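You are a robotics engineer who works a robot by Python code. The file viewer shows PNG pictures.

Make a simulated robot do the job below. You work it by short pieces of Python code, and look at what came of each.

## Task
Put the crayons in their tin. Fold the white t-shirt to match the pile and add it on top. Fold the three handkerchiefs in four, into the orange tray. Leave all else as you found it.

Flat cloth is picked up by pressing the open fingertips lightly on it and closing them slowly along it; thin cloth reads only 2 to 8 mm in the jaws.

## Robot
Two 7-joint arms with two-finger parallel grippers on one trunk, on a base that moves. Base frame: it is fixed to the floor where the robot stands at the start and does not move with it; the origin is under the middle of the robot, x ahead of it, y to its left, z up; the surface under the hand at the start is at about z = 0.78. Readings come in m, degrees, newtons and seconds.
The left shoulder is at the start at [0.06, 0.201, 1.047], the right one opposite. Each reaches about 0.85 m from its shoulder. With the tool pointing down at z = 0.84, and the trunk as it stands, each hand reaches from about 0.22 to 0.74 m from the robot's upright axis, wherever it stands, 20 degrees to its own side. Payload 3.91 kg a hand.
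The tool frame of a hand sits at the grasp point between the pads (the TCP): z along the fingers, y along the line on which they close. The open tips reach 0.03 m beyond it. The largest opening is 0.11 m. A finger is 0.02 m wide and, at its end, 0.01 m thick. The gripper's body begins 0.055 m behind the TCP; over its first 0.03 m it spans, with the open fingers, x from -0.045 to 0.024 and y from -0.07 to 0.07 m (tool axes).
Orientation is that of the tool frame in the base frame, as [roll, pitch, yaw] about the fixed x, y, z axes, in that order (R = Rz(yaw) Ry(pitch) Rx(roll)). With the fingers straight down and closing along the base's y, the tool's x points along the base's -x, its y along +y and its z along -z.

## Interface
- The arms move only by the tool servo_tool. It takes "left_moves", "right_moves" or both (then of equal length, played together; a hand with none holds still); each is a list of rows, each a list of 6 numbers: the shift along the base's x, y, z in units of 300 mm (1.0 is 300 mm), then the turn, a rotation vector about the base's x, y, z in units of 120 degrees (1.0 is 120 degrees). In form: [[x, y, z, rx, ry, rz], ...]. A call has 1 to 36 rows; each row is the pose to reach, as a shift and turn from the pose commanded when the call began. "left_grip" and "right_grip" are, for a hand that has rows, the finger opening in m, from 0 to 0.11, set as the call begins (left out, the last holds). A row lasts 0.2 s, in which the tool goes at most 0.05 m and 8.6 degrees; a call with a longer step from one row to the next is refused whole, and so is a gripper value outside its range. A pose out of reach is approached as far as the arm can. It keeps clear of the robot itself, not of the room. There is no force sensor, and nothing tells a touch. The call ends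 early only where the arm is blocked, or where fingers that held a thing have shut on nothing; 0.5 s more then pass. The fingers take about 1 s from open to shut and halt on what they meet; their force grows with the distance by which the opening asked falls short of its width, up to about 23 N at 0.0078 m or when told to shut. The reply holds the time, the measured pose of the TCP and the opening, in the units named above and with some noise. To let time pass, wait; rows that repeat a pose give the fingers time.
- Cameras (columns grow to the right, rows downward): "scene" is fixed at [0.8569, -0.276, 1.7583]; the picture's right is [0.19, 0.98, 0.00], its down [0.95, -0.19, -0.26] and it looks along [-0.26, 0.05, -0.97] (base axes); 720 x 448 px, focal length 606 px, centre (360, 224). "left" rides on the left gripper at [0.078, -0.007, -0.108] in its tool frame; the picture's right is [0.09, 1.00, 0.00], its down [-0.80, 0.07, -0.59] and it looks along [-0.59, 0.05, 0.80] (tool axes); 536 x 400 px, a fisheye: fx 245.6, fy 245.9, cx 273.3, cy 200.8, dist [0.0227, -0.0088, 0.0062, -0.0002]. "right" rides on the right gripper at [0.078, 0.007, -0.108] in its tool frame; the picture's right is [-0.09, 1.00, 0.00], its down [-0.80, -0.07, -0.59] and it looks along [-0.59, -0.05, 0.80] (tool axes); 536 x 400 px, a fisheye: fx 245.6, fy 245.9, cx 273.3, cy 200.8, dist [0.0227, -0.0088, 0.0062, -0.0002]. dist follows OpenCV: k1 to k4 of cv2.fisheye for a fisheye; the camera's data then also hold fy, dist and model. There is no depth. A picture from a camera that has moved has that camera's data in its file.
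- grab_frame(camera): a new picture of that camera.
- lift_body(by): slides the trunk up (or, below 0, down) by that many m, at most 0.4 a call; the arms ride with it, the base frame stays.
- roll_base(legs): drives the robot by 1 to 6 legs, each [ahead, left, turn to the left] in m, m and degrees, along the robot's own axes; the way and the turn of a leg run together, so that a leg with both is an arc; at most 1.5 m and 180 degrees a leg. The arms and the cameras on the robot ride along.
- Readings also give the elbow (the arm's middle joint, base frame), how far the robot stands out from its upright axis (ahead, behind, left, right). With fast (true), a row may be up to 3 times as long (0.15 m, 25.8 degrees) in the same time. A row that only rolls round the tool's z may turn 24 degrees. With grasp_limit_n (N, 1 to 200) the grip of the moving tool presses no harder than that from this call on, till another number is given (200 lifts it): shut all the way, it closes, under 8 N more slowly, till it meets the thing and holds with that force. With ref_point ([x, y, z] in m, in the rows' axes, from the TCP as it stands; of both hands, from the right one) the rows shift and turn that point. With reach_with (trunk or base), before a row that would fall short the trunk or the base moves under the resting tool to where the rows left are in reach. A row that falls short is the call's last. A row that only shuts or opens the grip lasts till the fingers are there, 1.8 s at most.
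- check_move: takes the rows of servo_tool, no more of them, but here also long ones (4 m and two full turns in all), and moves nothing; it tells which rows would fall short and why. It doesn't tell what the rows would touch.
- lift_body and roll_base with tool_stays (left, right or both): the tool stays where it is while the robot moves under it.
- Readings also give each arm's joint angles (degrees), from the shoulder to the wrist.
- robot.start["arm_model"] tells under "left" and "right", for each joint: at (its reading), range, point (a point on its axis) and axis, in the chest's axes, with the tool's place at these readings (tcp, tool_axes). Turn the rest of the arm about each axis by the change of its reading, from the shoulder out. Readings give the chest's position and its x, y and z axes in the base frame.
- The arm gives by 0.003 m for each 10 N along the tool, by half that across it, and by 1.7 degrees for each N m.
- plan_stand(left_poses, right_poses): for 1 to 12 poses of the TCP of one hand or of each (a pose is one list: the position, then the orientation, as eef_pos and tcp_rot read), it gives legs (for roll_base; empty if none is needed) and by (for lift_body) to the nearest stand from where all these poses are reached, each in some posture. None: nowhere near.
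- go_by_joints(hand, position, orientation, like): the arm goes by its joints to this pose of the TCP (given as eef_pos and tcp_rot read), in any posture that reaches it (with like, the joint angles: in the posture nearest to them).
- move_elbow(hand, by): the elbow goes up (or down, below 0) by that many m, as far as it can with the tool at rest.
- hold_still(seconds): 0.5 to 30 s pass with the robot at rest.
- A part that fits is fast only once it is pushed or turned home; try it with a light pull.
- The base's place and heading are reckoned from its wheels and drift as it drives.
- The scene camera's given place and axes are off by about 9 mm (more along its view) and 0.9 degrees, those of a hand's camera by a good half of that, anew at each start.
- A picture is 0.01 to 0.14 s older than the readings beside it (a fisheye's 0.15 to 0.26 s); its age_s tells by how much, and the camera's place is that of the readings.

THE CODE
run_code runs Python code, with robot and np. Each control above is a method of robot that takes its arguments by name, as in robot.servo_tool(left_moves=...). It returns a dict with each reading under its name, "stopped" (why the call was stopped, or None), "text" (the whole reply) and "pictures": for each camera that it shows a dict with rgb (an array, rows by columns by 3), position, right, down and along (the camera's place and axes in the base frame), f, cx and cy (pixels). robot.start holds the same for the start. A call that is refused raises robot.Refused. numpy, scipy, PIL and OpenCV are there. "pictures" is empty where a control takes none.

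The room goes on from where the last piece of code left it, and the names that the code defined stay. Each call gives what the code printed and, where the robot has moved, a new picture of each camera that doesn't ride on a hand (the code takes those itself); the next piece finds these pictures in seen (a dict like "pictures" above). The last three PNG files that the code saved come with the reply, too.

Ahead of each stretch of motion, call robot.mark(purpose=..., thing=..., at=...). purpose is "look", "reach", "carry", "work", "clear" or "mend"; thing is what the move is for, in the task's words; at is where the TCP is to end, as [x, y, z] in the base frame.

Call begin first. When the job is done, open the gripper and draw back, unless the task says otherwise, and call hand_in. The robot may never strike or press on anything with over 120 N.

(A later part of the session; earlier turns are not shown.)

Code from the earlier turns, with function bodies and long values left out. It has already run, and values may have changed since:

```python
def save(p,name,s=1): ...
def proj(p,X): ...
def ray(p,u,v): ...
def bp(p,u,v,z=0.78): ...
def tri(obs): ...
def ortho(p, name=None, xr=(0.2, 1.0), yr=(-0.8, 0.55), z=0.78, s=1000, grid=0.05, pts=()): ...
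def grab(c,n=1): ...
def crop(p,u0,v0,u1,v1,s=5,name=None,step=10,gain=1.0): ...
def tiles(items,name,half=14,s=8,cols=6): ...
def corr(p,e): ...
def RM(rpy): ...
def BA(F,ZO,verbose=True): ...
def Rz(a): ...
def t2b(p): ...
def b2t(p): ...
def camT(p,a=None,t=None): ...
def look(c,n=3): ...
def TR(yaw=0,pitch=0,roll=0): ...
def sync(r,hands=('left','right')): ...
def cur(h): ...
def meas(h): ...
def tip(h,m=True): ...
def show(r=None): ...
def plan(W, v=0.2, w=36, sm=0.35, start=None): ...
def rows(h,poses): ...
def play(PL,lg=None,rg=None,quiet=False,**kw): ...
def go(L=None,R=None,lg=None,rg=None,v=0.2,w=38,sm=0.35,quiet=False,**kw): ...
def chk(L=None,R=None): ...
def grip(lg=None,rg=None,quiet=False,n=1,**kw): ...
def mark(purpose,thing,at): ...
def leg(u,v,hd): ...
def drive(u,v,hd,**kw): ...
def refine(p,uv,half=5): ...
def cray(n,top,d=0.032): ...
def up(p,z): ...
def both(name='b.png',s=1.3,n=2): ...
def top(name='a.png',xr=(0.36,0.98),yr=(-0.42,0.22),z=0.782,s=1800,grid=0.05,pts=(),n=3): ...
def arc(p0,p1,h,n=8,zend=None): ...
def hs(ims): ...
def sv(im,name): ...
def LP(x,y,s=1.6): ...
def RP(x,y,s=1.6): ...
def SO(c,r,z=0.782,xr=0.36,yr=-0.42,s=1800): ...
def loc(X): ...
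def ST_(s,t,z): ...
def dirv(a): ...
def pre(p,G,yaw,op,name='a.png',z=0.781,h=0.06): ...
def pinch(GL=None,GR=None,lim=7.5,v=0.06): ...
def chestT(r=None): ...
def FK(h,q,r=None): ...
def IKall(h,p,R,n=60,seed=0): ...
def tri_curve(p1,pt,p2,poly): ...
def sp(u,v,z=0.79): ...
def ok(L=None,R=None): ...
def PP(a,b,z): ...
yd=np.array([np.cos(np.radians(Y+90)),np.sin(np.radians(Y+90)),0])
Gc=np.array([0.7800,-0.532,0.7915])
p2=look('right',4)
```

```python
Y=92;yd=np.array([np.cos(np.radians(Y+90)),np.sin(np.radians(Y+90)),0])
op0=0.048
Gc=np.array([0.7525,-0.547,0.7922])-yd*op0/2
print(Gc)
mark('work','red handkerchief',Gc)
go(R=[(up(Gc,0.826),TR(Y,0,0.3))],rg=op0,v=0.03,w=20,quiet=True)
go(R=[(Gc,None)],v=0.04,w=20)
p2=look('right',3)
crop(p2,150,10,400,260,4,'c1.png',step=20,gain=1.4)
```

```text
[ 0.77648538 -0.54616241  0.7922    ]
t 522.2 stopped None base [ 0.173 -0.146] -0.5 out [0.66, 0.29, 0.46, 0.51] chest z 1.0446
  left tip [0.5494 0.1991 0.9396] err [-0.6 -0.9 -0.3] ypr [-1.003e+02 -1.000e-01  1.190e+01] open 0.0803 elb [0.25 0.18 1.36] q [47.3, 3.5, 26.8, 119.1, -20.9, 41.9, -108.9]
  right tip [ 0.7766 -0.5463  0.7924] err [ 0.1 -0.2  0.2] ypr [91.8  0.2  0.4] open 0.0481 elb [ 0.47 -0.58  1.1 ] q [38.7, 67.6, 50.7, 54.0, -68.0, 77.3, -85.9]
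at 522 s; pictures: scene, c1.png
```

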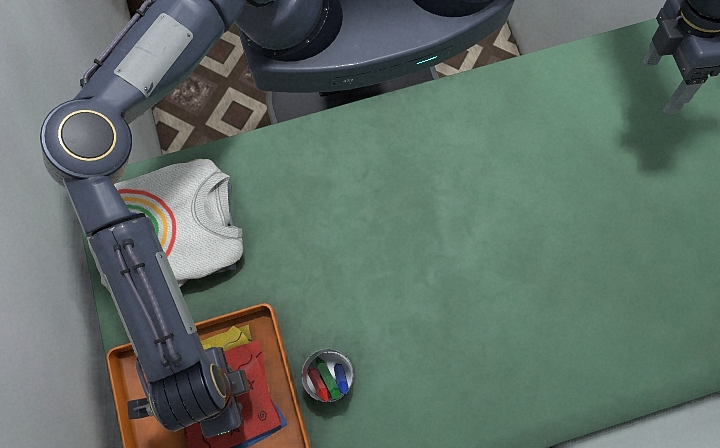

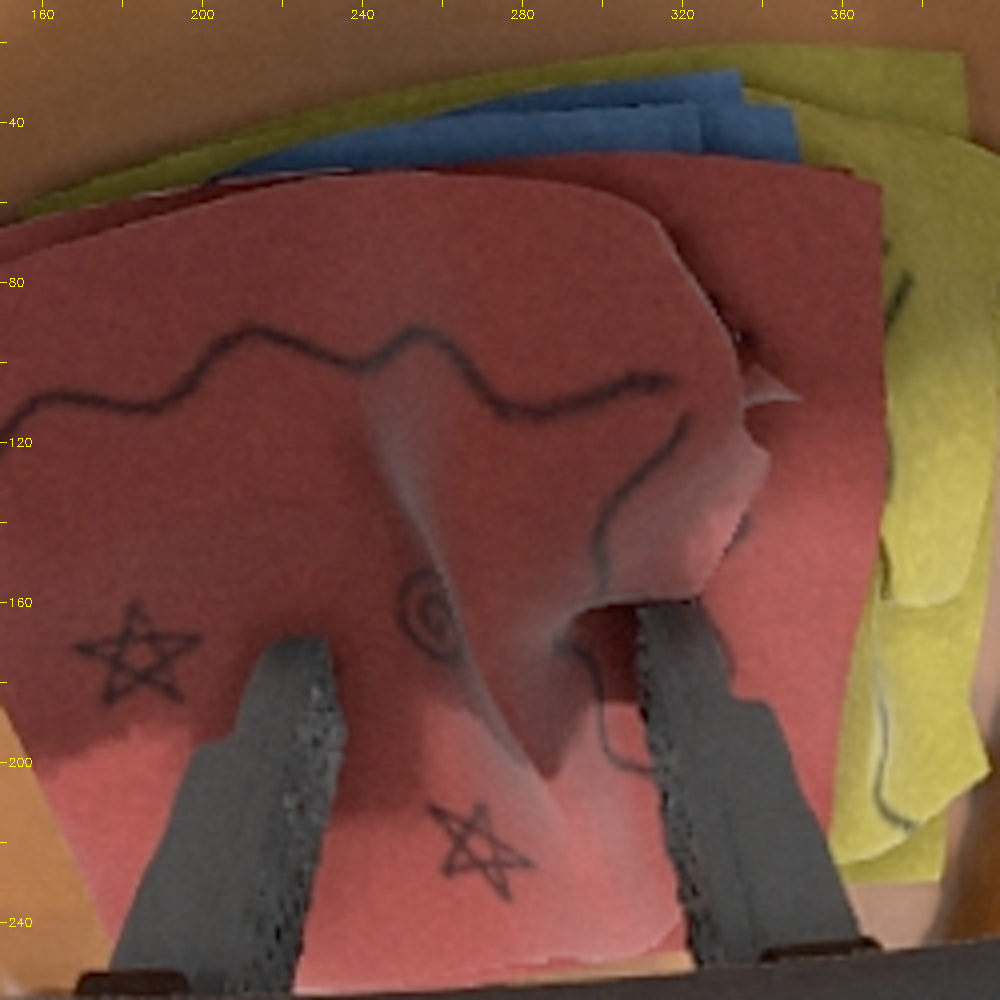

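```python
for op in (0.057,0.066,0.075):
    go(R=[(up(Gc+yd*(op-op0)*0.42,0.7917),None)],rg=op,v=0.025,w=20,quiet=(op<0.07))
p2=look('right',3)
crop(p2,150,10,400,260,4,'c1.png',step=20,gain=1.4)
ortho(p2,'t1.png',xr=(0.68,0.88),yr=(-0.66,-0.46),z=0.80,s=4800,grid=0.01)
```

```text
t 525.4 stopped None base [ 0.173 -0.146] -0.5 out [0.65, 0.29, 0.46, 0.51] chest z 1.0458
  left tip [0.5496 0.199  0.9397] err [-0.4 -1.1 -0.2] ypr [-1.003e+02 -1.000e-01  1.190e+01] open 0.0803 elb [0.25 0.18 1.36] q [47.3, 3.6, 26.8, 119.1, -21.1, 41.7, -108.8]
  right tip [ 0.7658 -0.5463  0.7923] err [0.8 0.4 0.6] ypr [91.8 -0.2  0.7] open 0.0742 elb [ 0.47 -0.59  1.1 ] q [40.6, 66.8, 52.0, 57.7, -69.6, 77.1, -84.0]
at 525 s; pictures: scene, c1.png, t1.png
```

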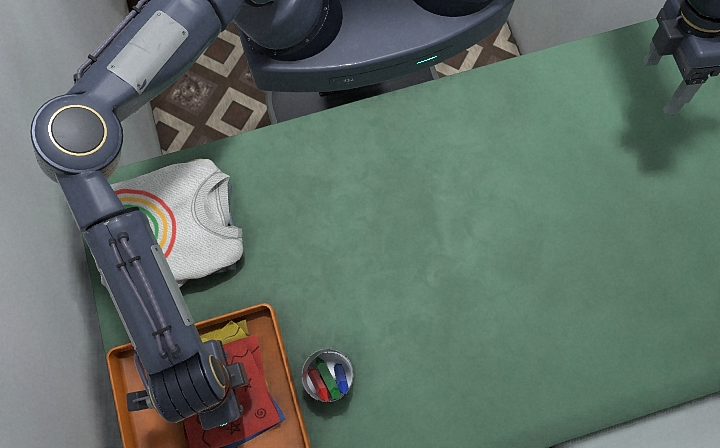

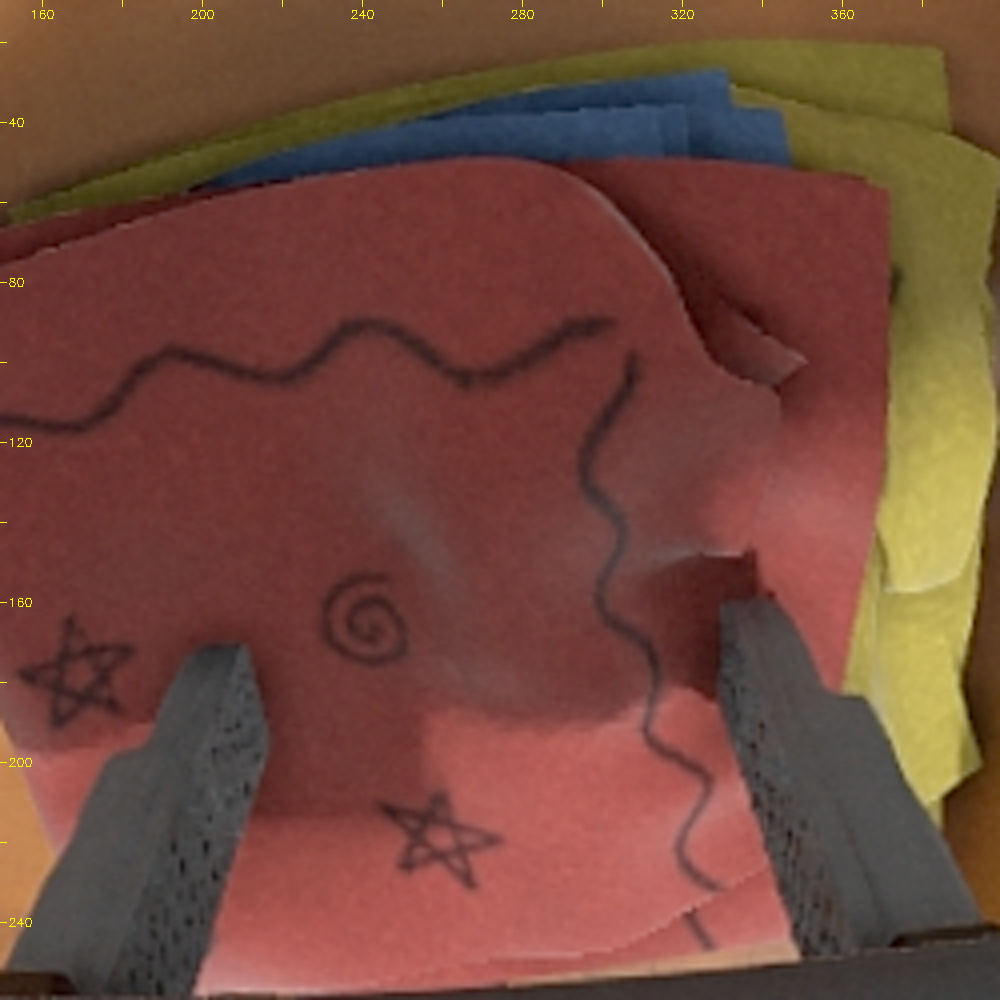

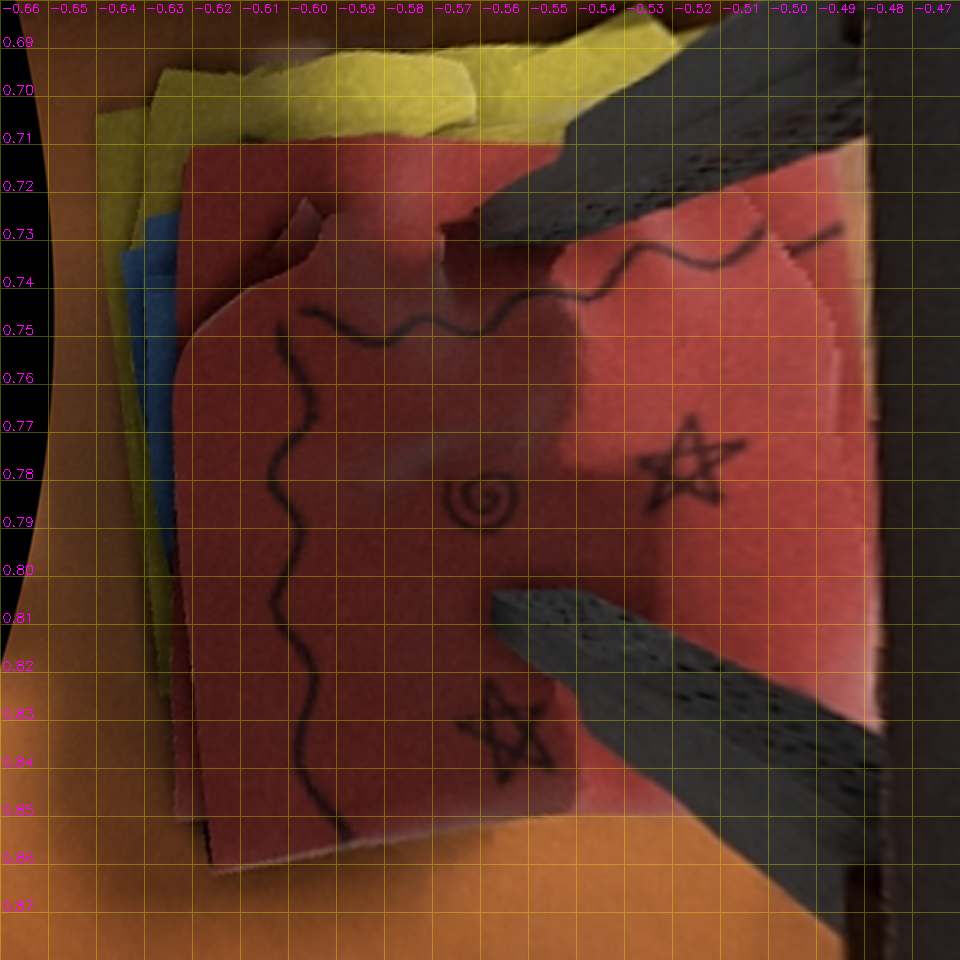

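```python
mark('clear','red handkerchief',np.array([0.766,-0.556,0.84]))
go(R=[(np.array([0.7655,-0.5467,0.82]),None),(np.array([0.765,-0.556,0.842]),None)],v=0.06,w=25)
p3=look('right',4)
crop(p3,150,10,400,260,4,'c1.png',step=20,gain=1.4)
ortho(p3,'t1.png',xr=(0.67,0.88),yr=(-0.67,-0.46),z=0.803,s=4600,grid=0.01)
```

```text
t 527.2 stopped None base [ 0.173 -0.146] -0.5 out [0.65, 0.29, 0.46, 0.51] chest z 1.0457
  left tip [0.5495 0.199  0.9396] err [-0.5 -1.  -0.3] ypr [-1.003e+02 -1.000e-01  1.190e+01] open 0.0803 elb [0.25 0.18 1.36] q [47.3, 3.6, 26.8, 119.1, -21.1, 41.7, -108.8]
  right tip [ 0.7649 -0.5559  0.8421] err [0.1 0.2 0.1] ypr [91.8 -0.2  0.7] open 0.0745 elb [ 0.46 -0.59  1.13] q [40.0, 62.2, 52.9, 56.5, -66.4, 81.4, -86.1]
at 527 s; pictures: scene, c1.png, t1.png
```

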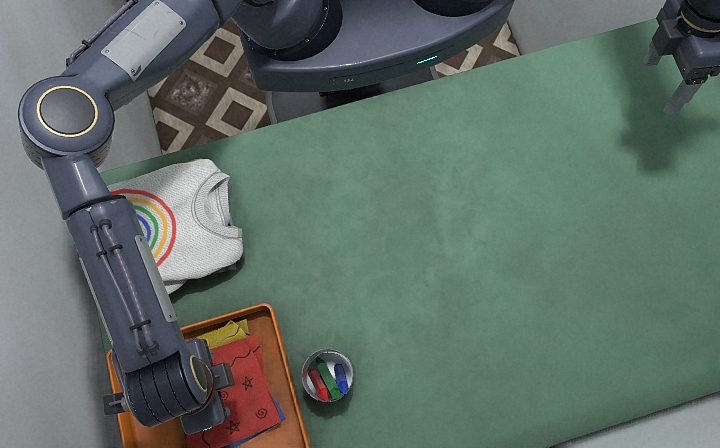

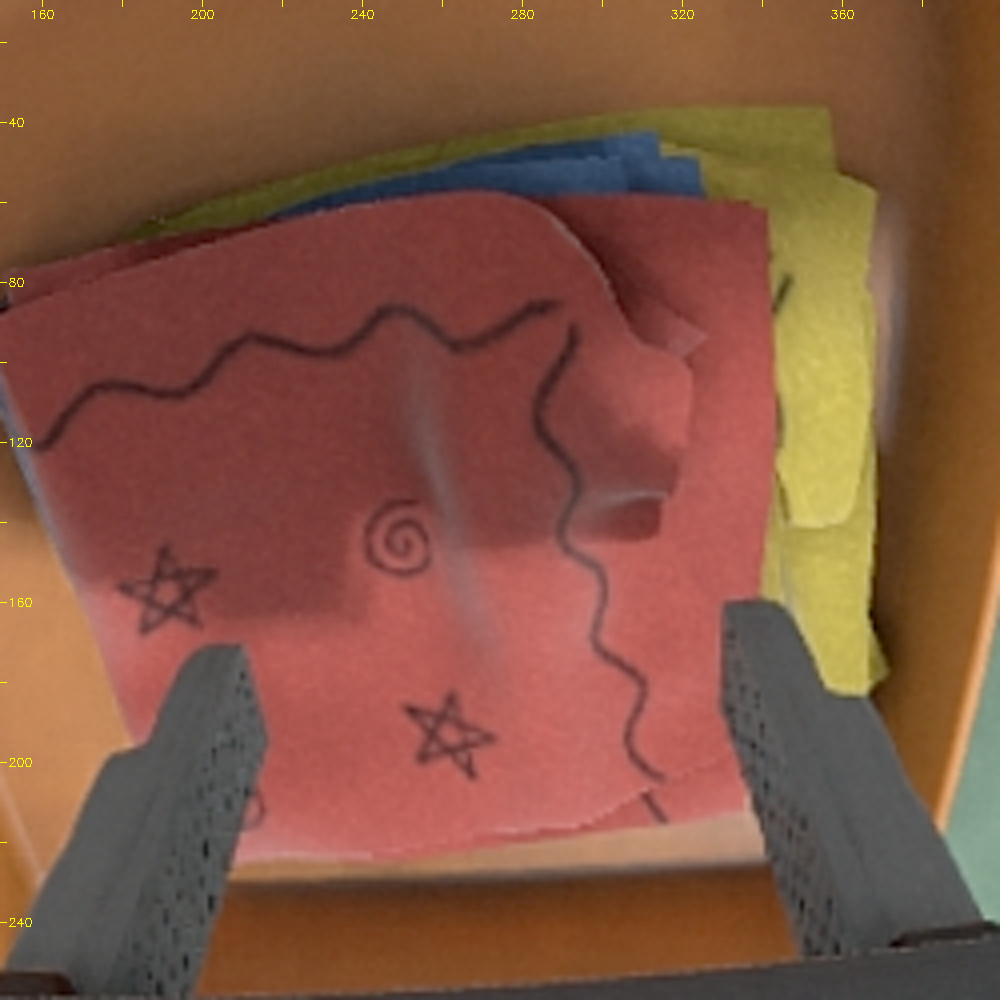

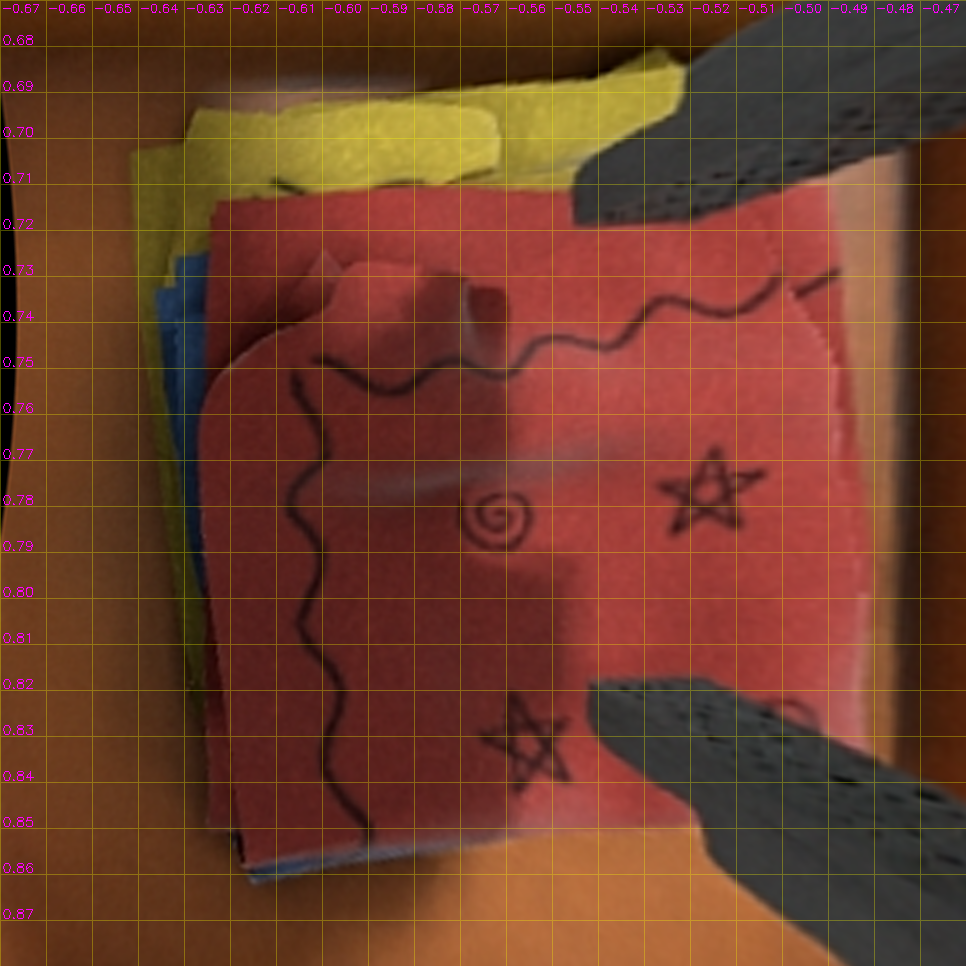

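```python
Y=122;yd=np.array([np.cos(np.radians(Y+90)),np.sin(np.radians(Y+90)),0])
op0=0.058
Gc=np.array([0.775,-0.596,0.7915])-yd*op0/2
Rw=[(up(Gc,0.836),TR(Y-3,0,0)),(up(Gc,0.822),TR(Y,0,0)),(Gc,TR(Y,0,0))]
print(Gc,ok(None,Rw))
if ok(None,Rw):
    mark('mend','red handkerchief',Gc)
    go(R=Rw[:2],rg=op0,v=0.06,w=25,quiet=True)
    pa=look('right',3)
    go(R=Rw[2:],v=0.04,w=20)
    p2=look('right',3)
    crop(pa,170,30,440,260,4,'c0.png',step=20,gain=1.4)
    crop(p2,170,30,440,260,4,'c1.png',step=20,gain=1.4)
    ortho(p2,'t1.png',xr=(0.67,0.88),yr=(-0.67,-0.46),z=0.80,s=4600,grid=0.01)
```

```text
[ 0.79959339 -0.58063234  0.7915    ] True
t 530.7 stopped None base [ 0.173 -0.146] -0.5 out [0.69, 0.29, 0.46, 0.52] chest z 1.0464
  left tip [0.5494 0.199  0.9397] err [-0.6 -1.  -0.2] ypr [-1.003e+02 -1.000e-01  1.190e+01] open 0.0803 elb [0.25 0.18 1.36] q [47.3, 3.7, 26.7, 119.2, -21.2, 41.6, -108.7]
  right tip [ 0.7997 -0.5811  0.7921] err [ 0.2 -0.4  0.6] ypr [1.218e+02 1.000e-01 2.000e-01] open 0.0577 elb [ 0.49 -0.56  1.08] q [36.1, 72.6, 53.1, 39.2, -70.6, 81.3, -124.8]
at 531 s; pictures: scene, c0.png, c1.png, t1.png
```

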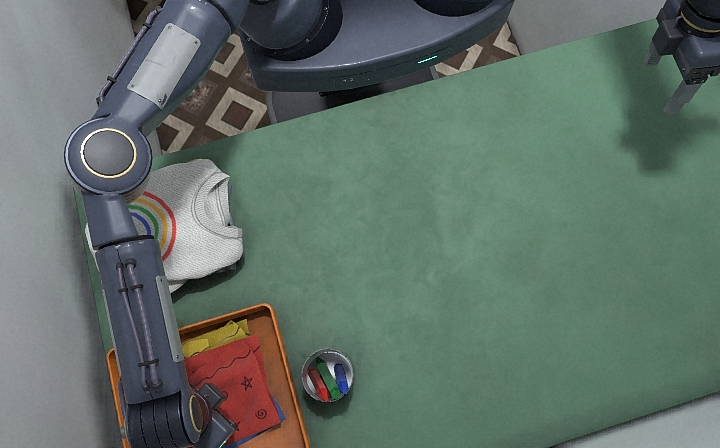

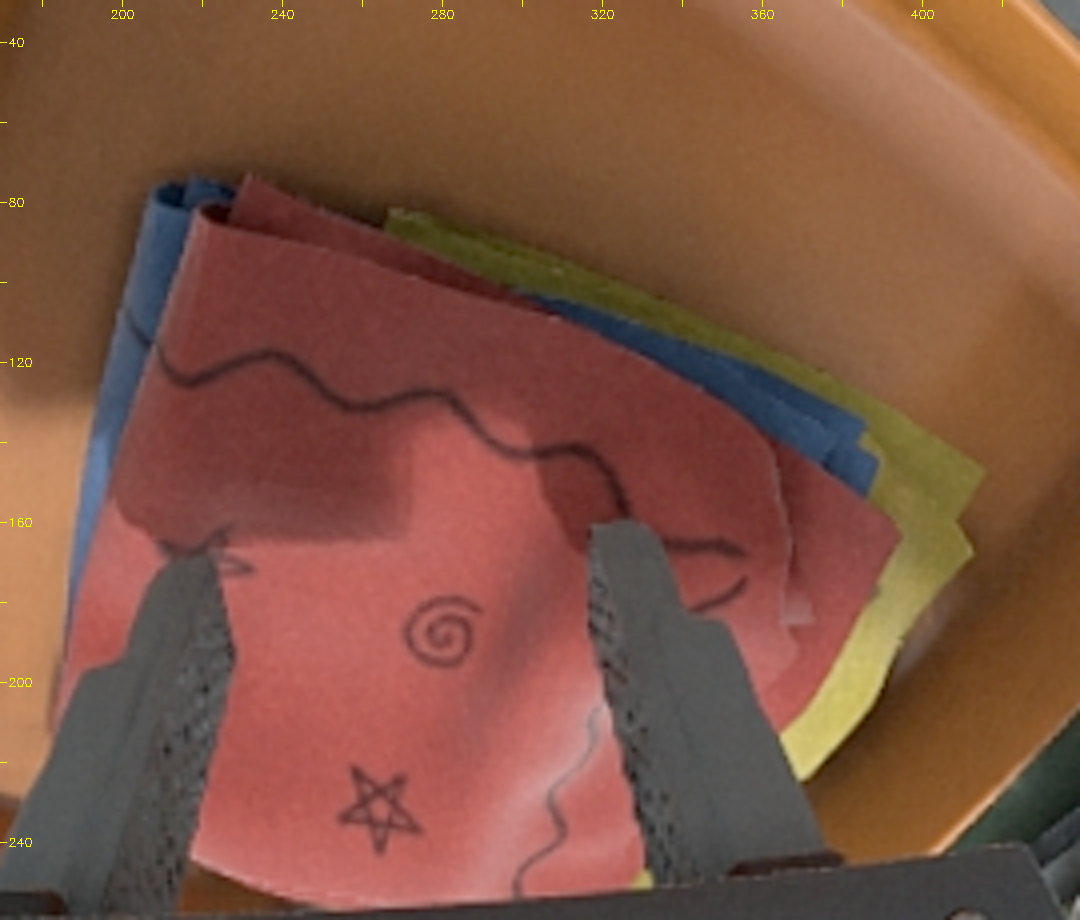

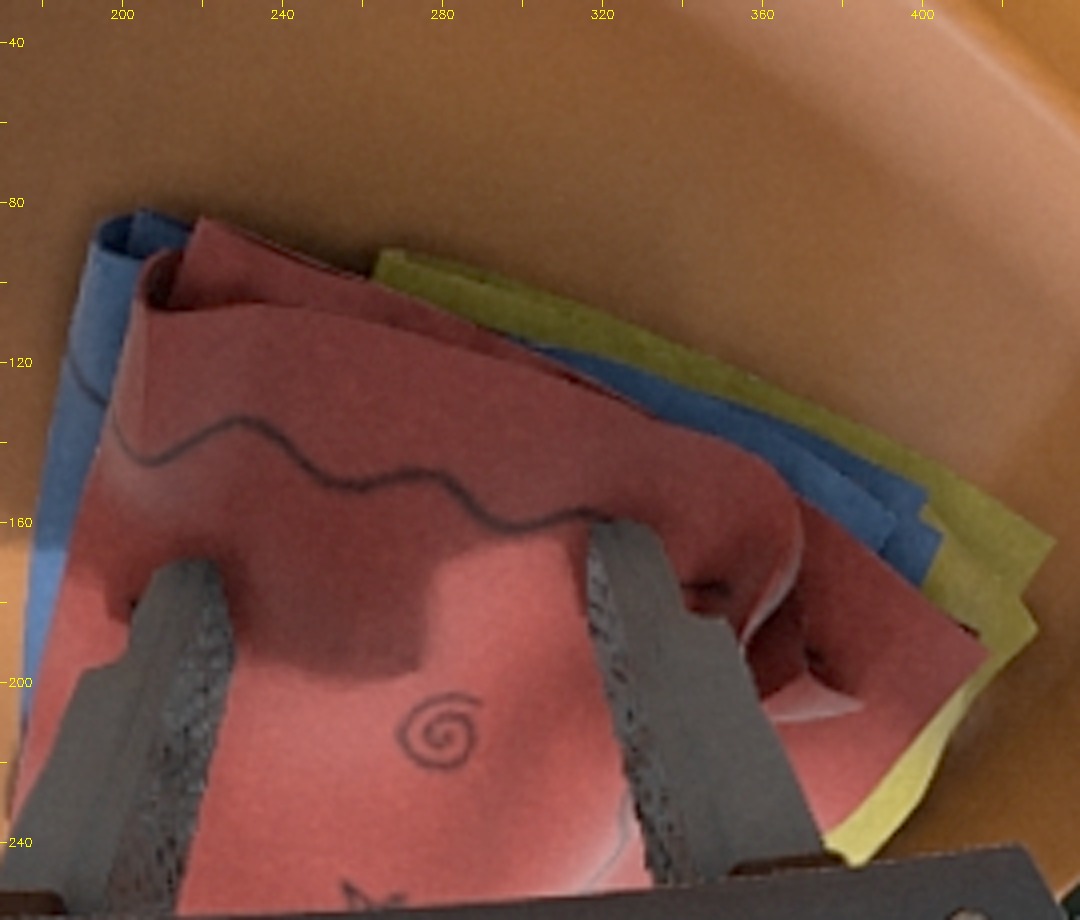

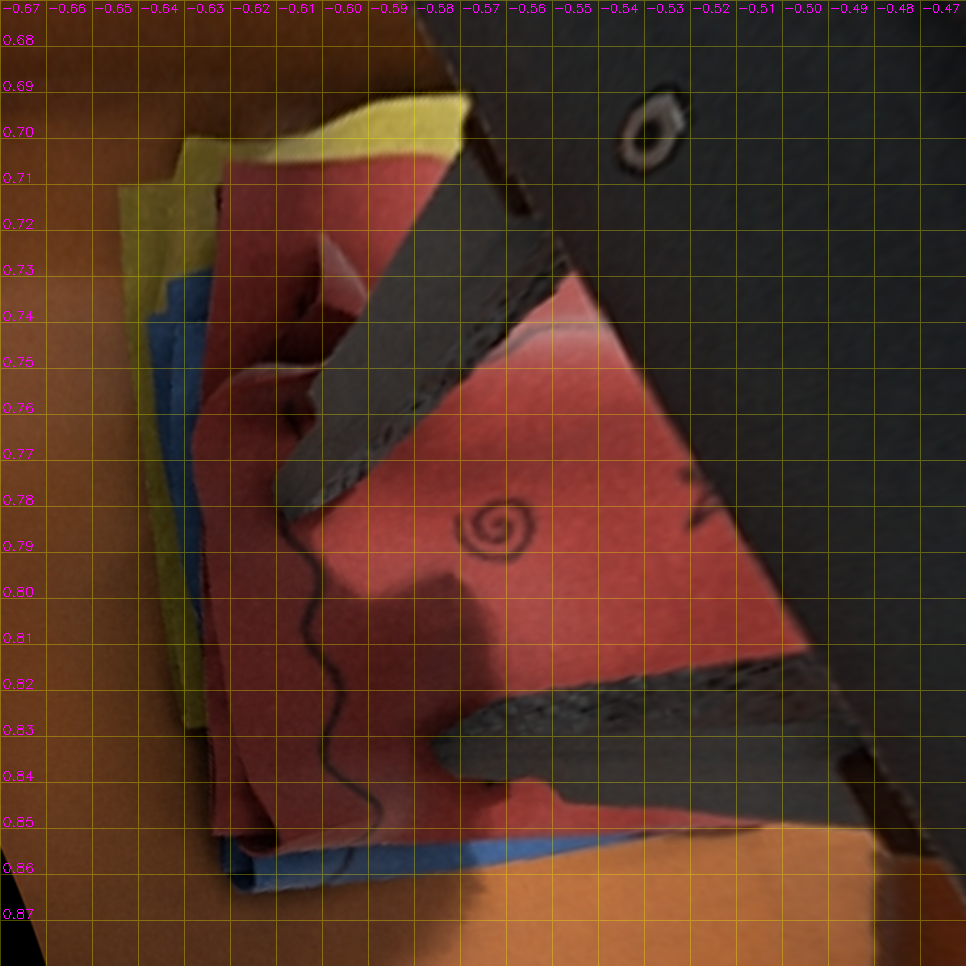

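```python
ims=[]
for op in (0.049,0.040):
    go(R=[(up(Gc+yd*(op-op0)*0.5,0.7916),None)],rg=op,v=0.025,w=20,quiet=(op>0.045))
p2=look('right',3)
crop(p2,190,70,420,250,5,'c1.png',step=20,gain=1.5)
S=look('scene',4);crop(S,150,310,300,448,6,'c0.png',step=10,gain=1.3)
```

```text
t 532.9 stopped None base [ 0.173 -0.146] -0.5 out [0.7, 0.29, 0.46, 0.52] chest z 1.0463
  left tip [0.5494 0.1991 0.9396] err [-0.6 -0.9 -0.3] ypr [-1.003e+02 -1.000e-01  1.190e+01] open 0.0803 elb [0.25 0.18 1.36] q [47.3, 3.7, 26.7, 119.2, -21.2, 41.6, -108.7]
  right tip [ 0.8063 -0.5762  0.7917] err [-0.8 -0.2  0.1] ypr [ 1.218e+02 -1.000e-01  4.000e-01] open 0.038 elb [ 0.5  -0.56  1.07] q [34.5, 73.4, 52.7, 37.0, -70.7, 81.7, -125.2]
at 534 s; pictures: scene, c1.png, c0.png
```

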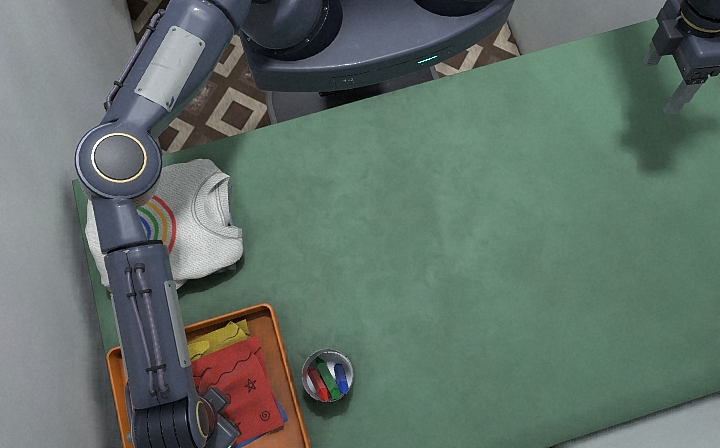

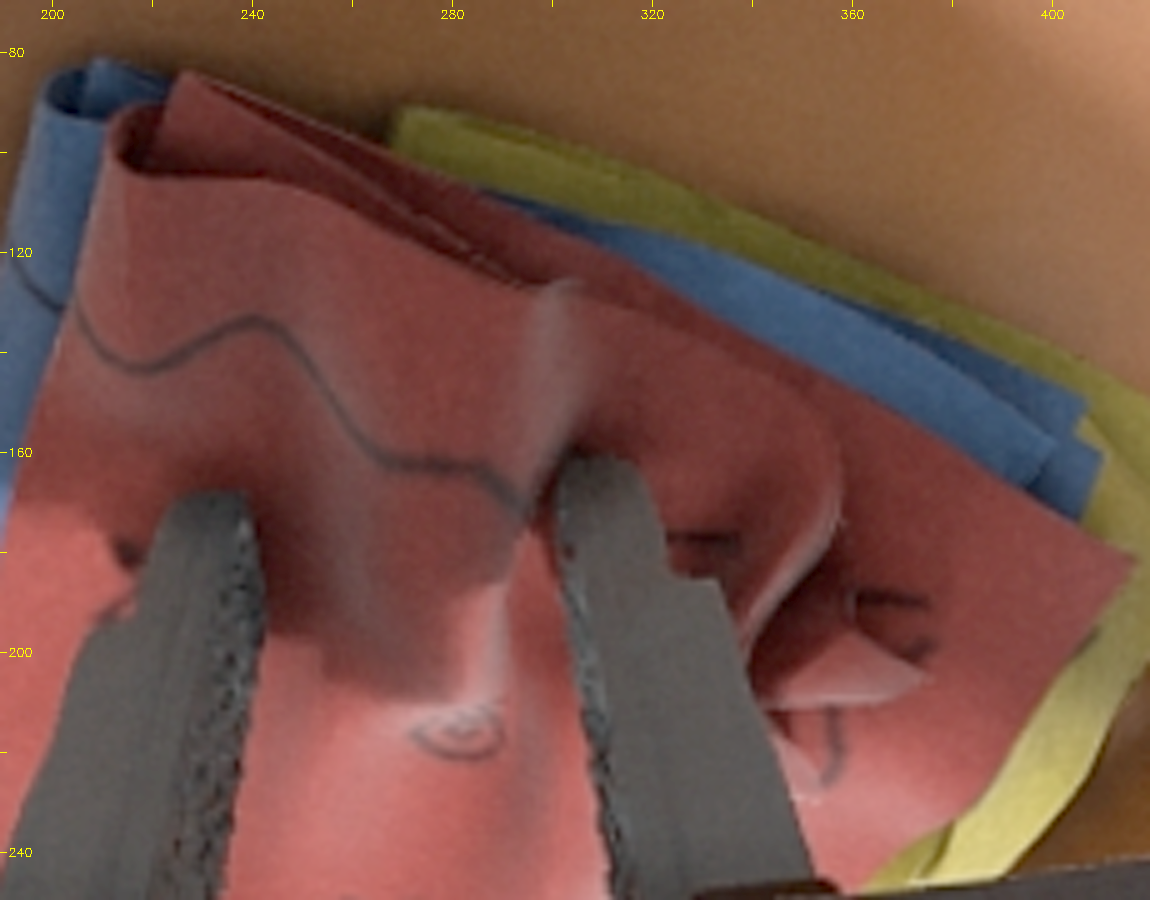

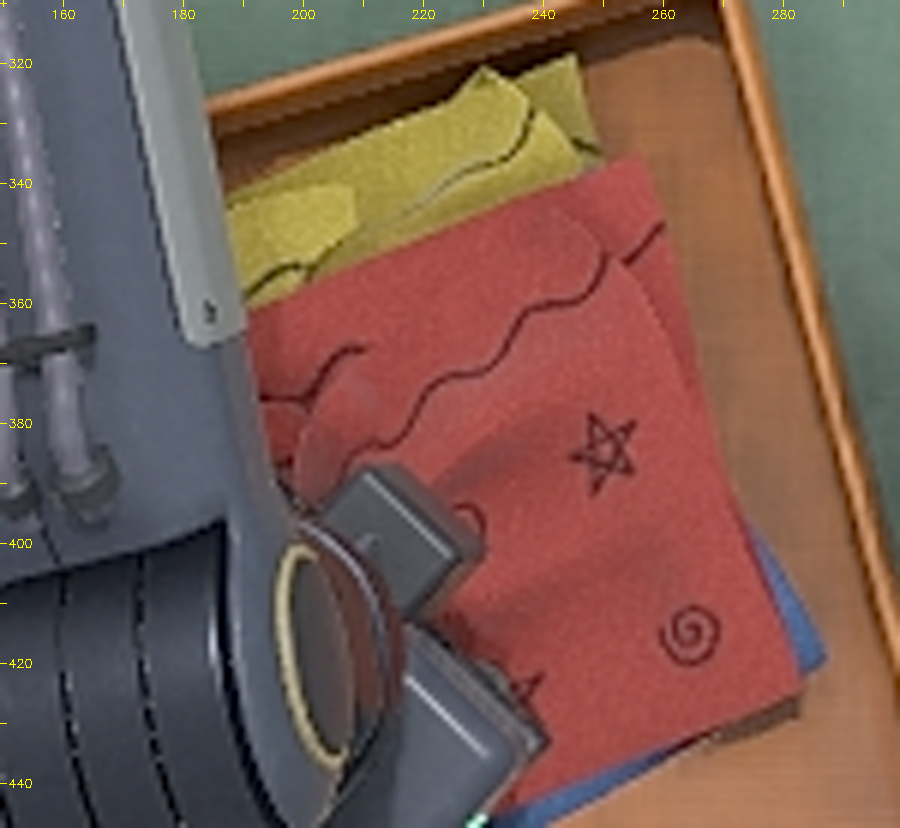

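```python
for op in (0.048,0.056,0.063):
    go(R=[(up(Gc+yd*(op-op0)*0.5,0.7916),None)],rg=op,v=0.025,w=20,quiet=True)
p2=look('right',3)
crop(p2,190,70,420,250,5,'c0.png',step=20,gain=1.5)
go(R=[(up(Gc+yd*0.0025,0.815),None),(np.array([0.768,-0.598,0.838]),None)],v=0.06,w=20)
p3=look('right',4)
crop(p3,190,70,400,250,5,'c1.png',step=20,gain=1.5)
ortho(p3,'t1.png',xr=(0.67,0.88),yr=(-0.67,-0.46),z=0.803,s=4600,grid=0.01)
```

```text
t 538.2 stopped None base [ 0.173 -0.146] -0.5 out [0.66, 0.29, 0.46, 0.54] chest z 1.0458
  left tip [0.5495 0.1989 0.9397] err [-0.5 -1.1 -0.2] ypr [-1.003e+02 -1.000e-01  1.190e+01] open 0.0803 elb [0.25 0.18 1.36] q [47.3, 3.6, 26.8, 119.1, -21.1, 41.7, -108.8]
  right tip [ 0.768  -0.5979  0.8378] err [ 0.1  0.1 -0.2] ypr [121.8  -0.    0.2] open 0.0626 elb [ 0.46 -0.59  1.11] q [42.0, 64.7, 55.9, 49.5, -69.1, 83.3, -122.7]
at 538 s; pictures: scene, c0.png, c1.png, t1.png
```

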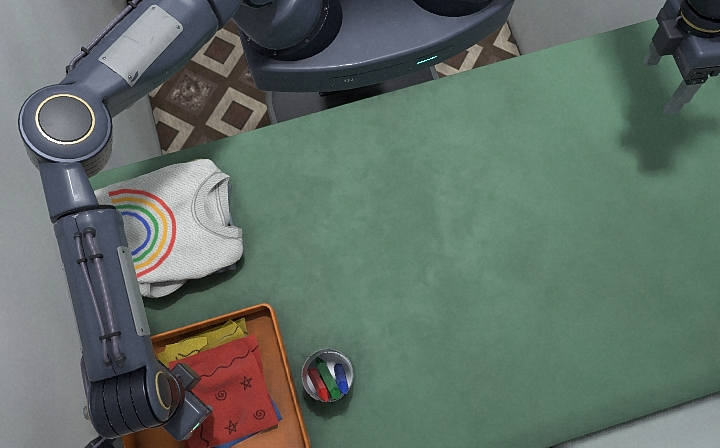

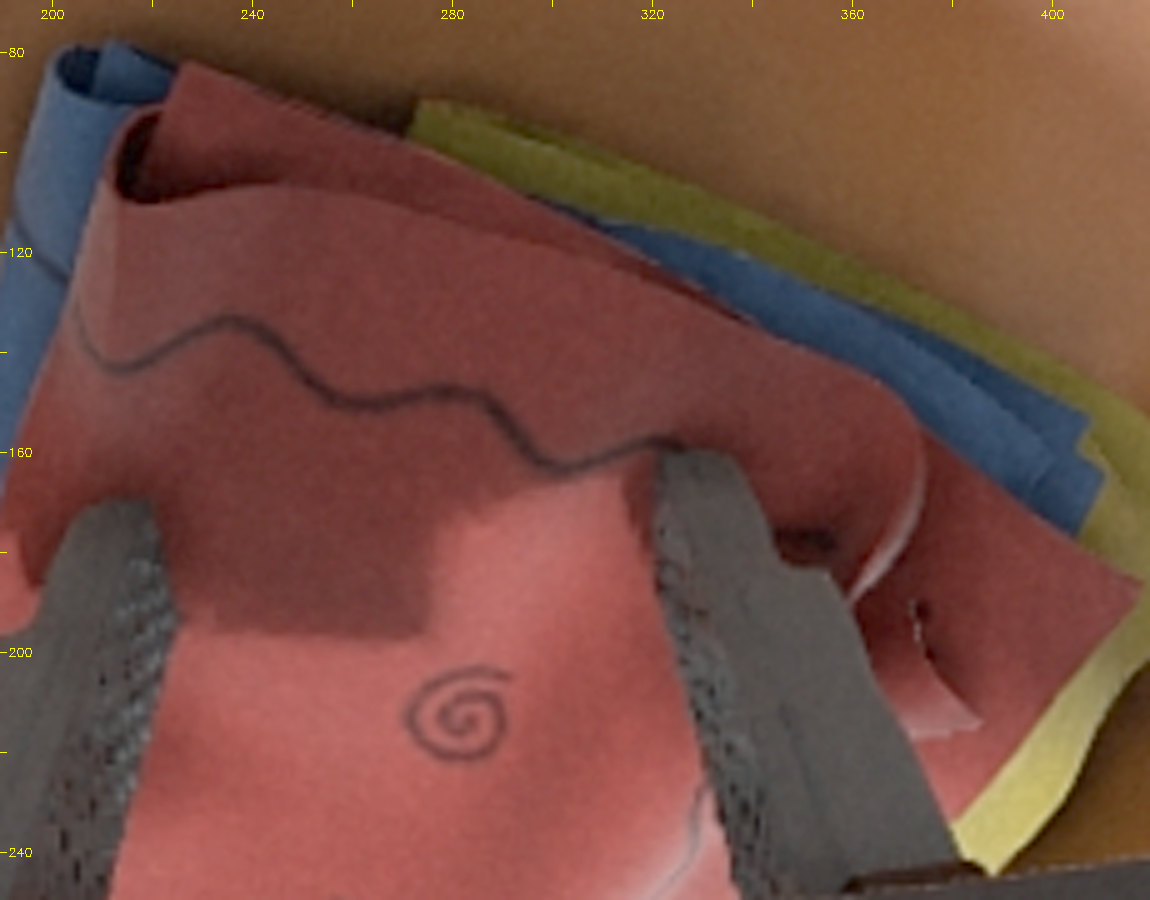

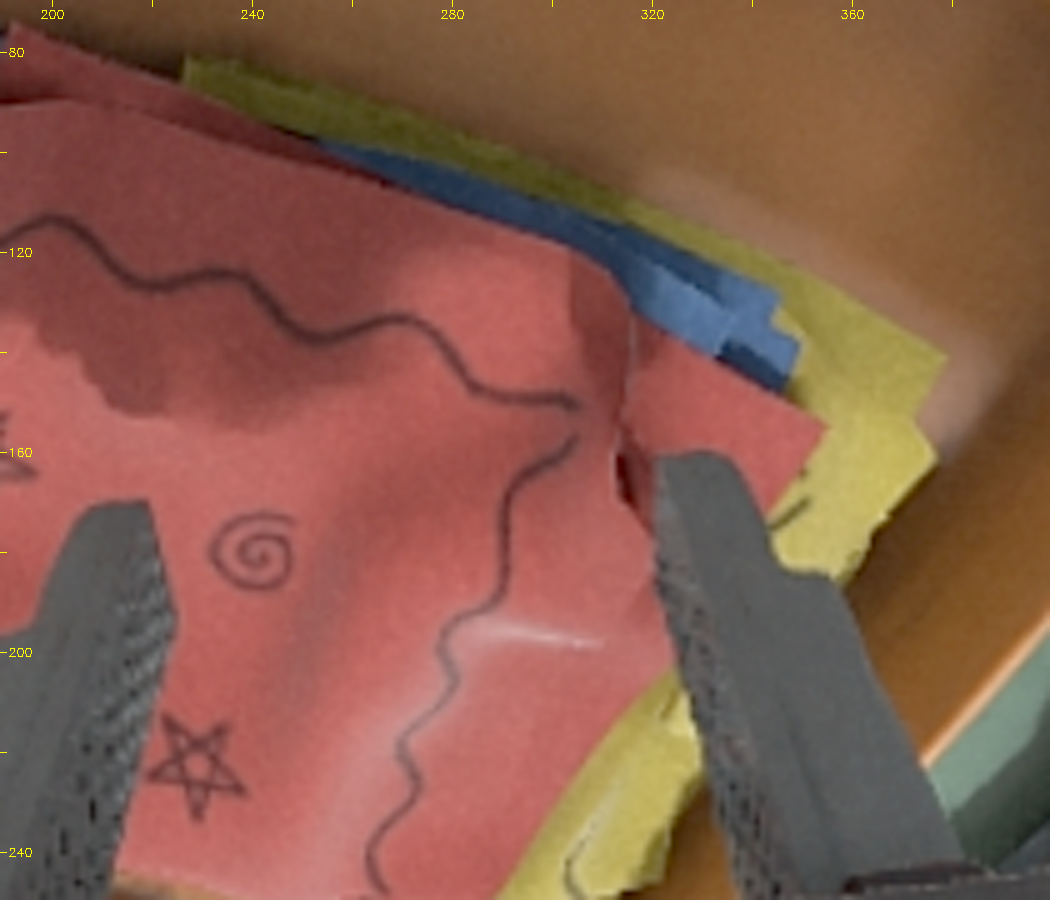

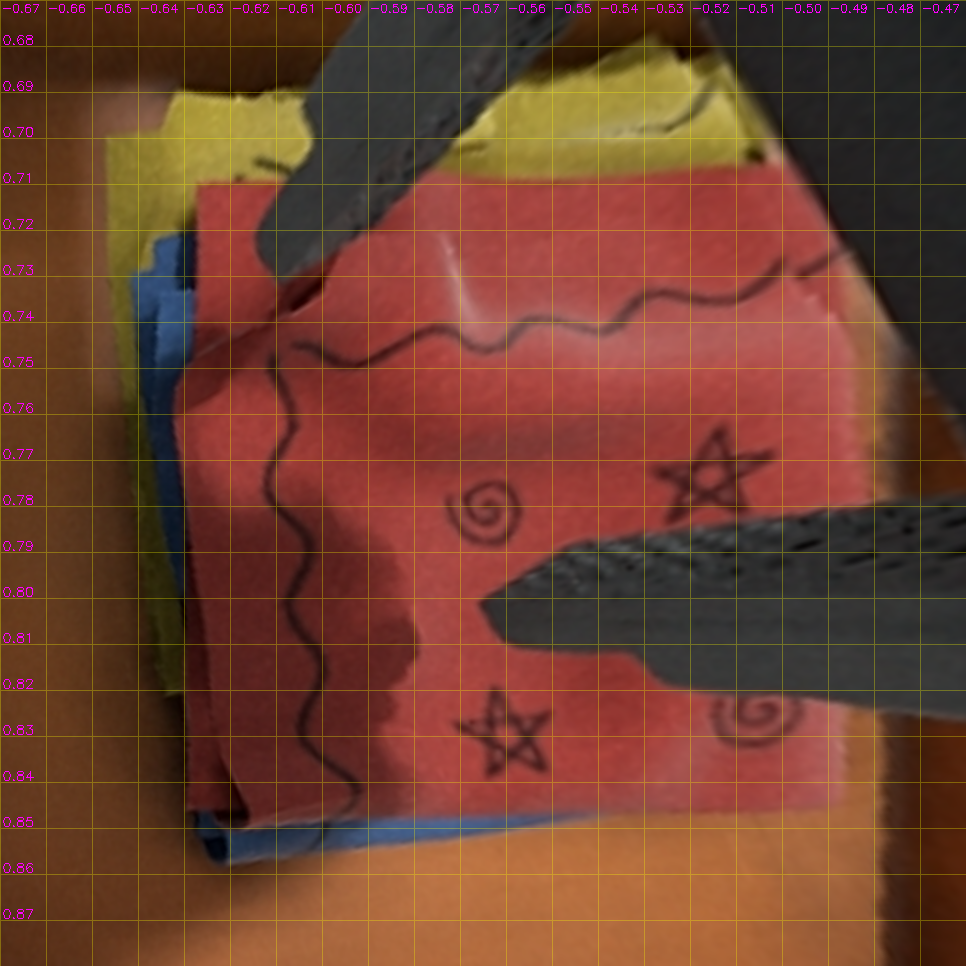

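```python
Rw=[(np.array([0.755,-0.585,0.91]),TR(112,0,0)),(np.array([0.67,-0.44,0.97]),TR(85,0,-5)),(np.array([0.58,-0.25,0.98]),TR(60,0,-8))]
print(ok(None,Rw))
if ok(None,Rw):
    mark('clear','red handkerchief',Rw[-1][0])
    go(R=Rw,rg=0.08,v=0.2,w=38)
    S=top('t1.png',xr=(0.36,0.94),yr=(-0.76,-0.32),z=0.81,s=1900,n=5)
    p4=look('right',4)
    crop(p4,0,0,536,400,2,'c1.png',step=40,gain=1.2)
    crop(S,70,140,380,448,3,'c0.png',step=20,gain=1.1)
```

```text
True
t 542.0 stopped None base [ 0.173 -0.146] -0.5 out [0.46, 0.29, 0.46, 0.42] chest z 1.0455
  left tip [0.5495 0.1999 0.9397] err [-0.5 -0.1 -0.2] ypr [-1.003e+02 -1.000e-01  1.190e+01] open 0.0803 elb [0.25 0.18 1.36] q [47.2, 3.7, 26.8, 119.0, -21.1, 41.8, -108.8]
  right tip [ 0.5804 -0.25    0.9803] err [0.5 0.1 0.3] ypr [59.9 -0.2 -7.7] open 0.0798 elb [ 0.41 -0.5   1.29] q [17.0, 32.9, 59.3, 108.8, -52.5, 75.6, 3.2]
at 542 s; pictures: scene, t1.png, c1.png, c0.png
```

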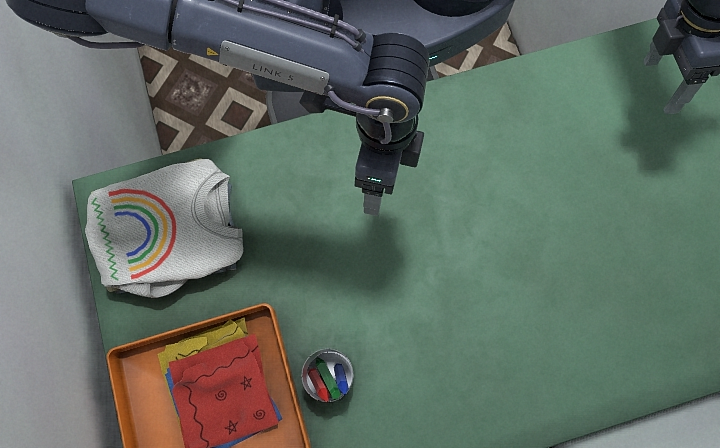

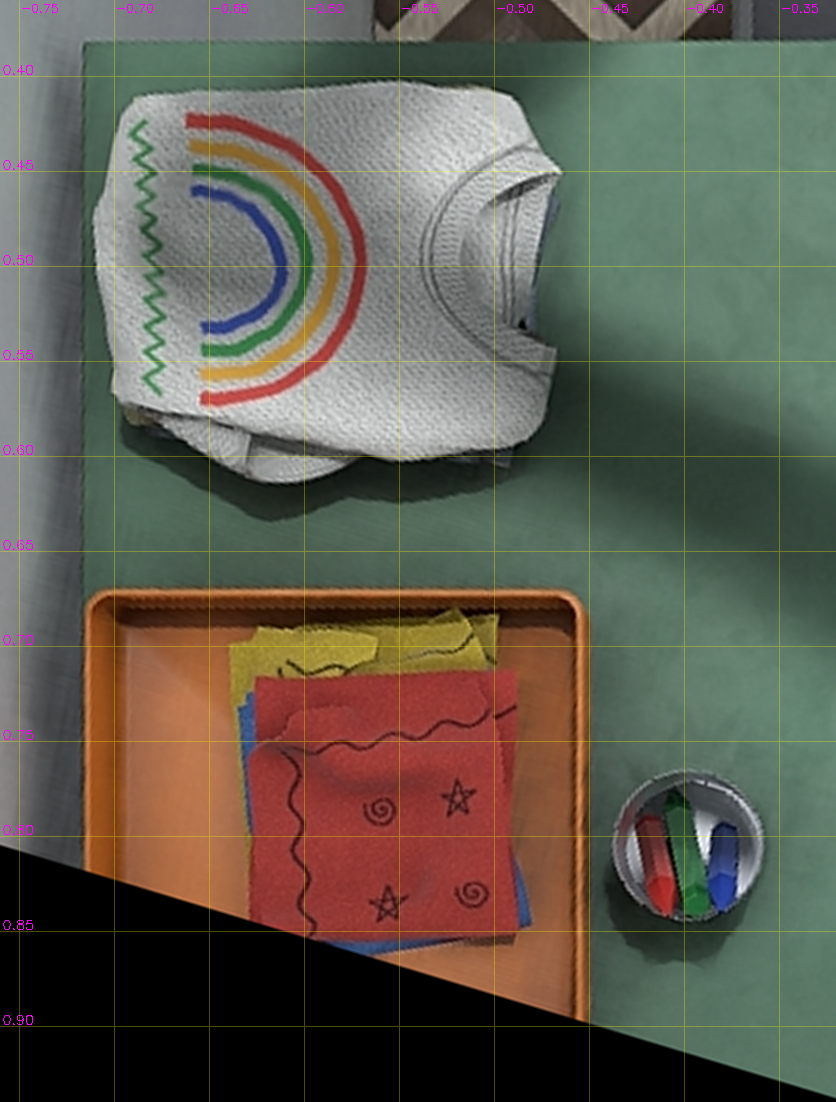

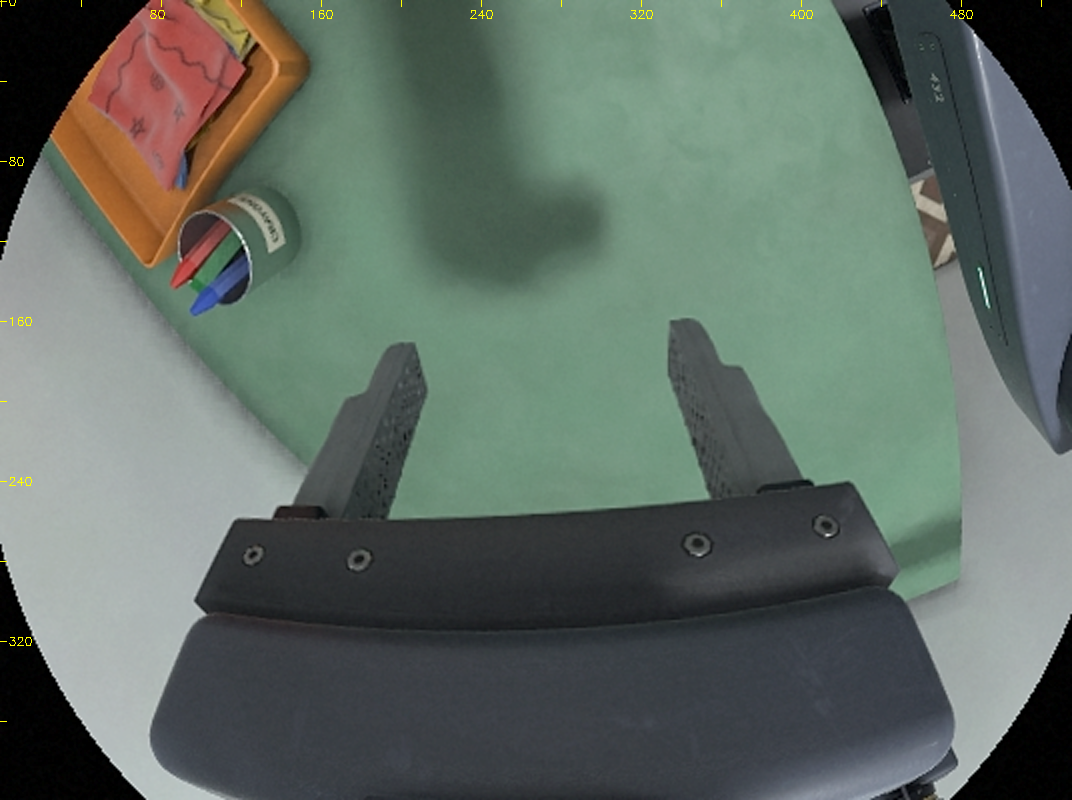

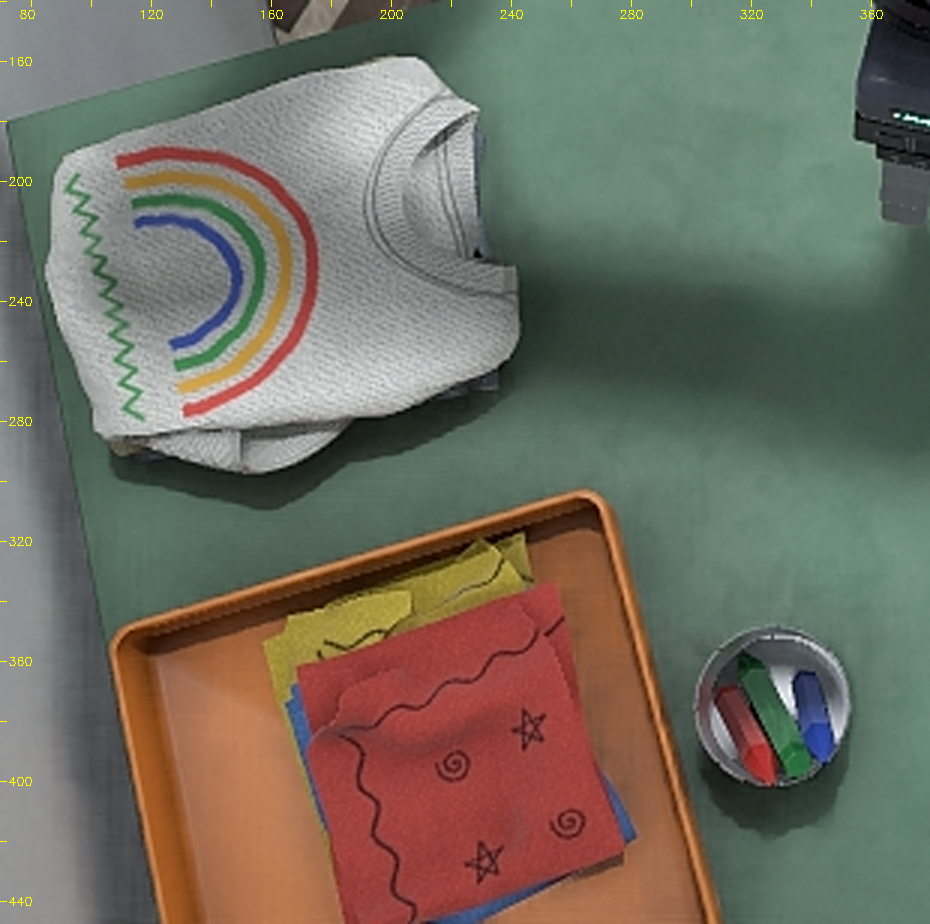

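```python
from PIL import Image
a=robot.start['pictures']['scene']['rgb'];b=look('scene',3)['rgb']
Image.fromarray(np.vstack([np.asarray(a,np.uint8),np.asarray(b,np.uint8)])).resize((1080,1344)).save('cmp.png')
pl=look('left',2);crop(pl,0,0,536,400,2,'c1.png',step=40,gain=1.2)
print(np.round(tri([(S,186,385),(p3,306,151)])[0],3))
```

```text
[ 0.752 -0.611  0.806]
at 542 s; pictures: cmp.png, c1.png
```

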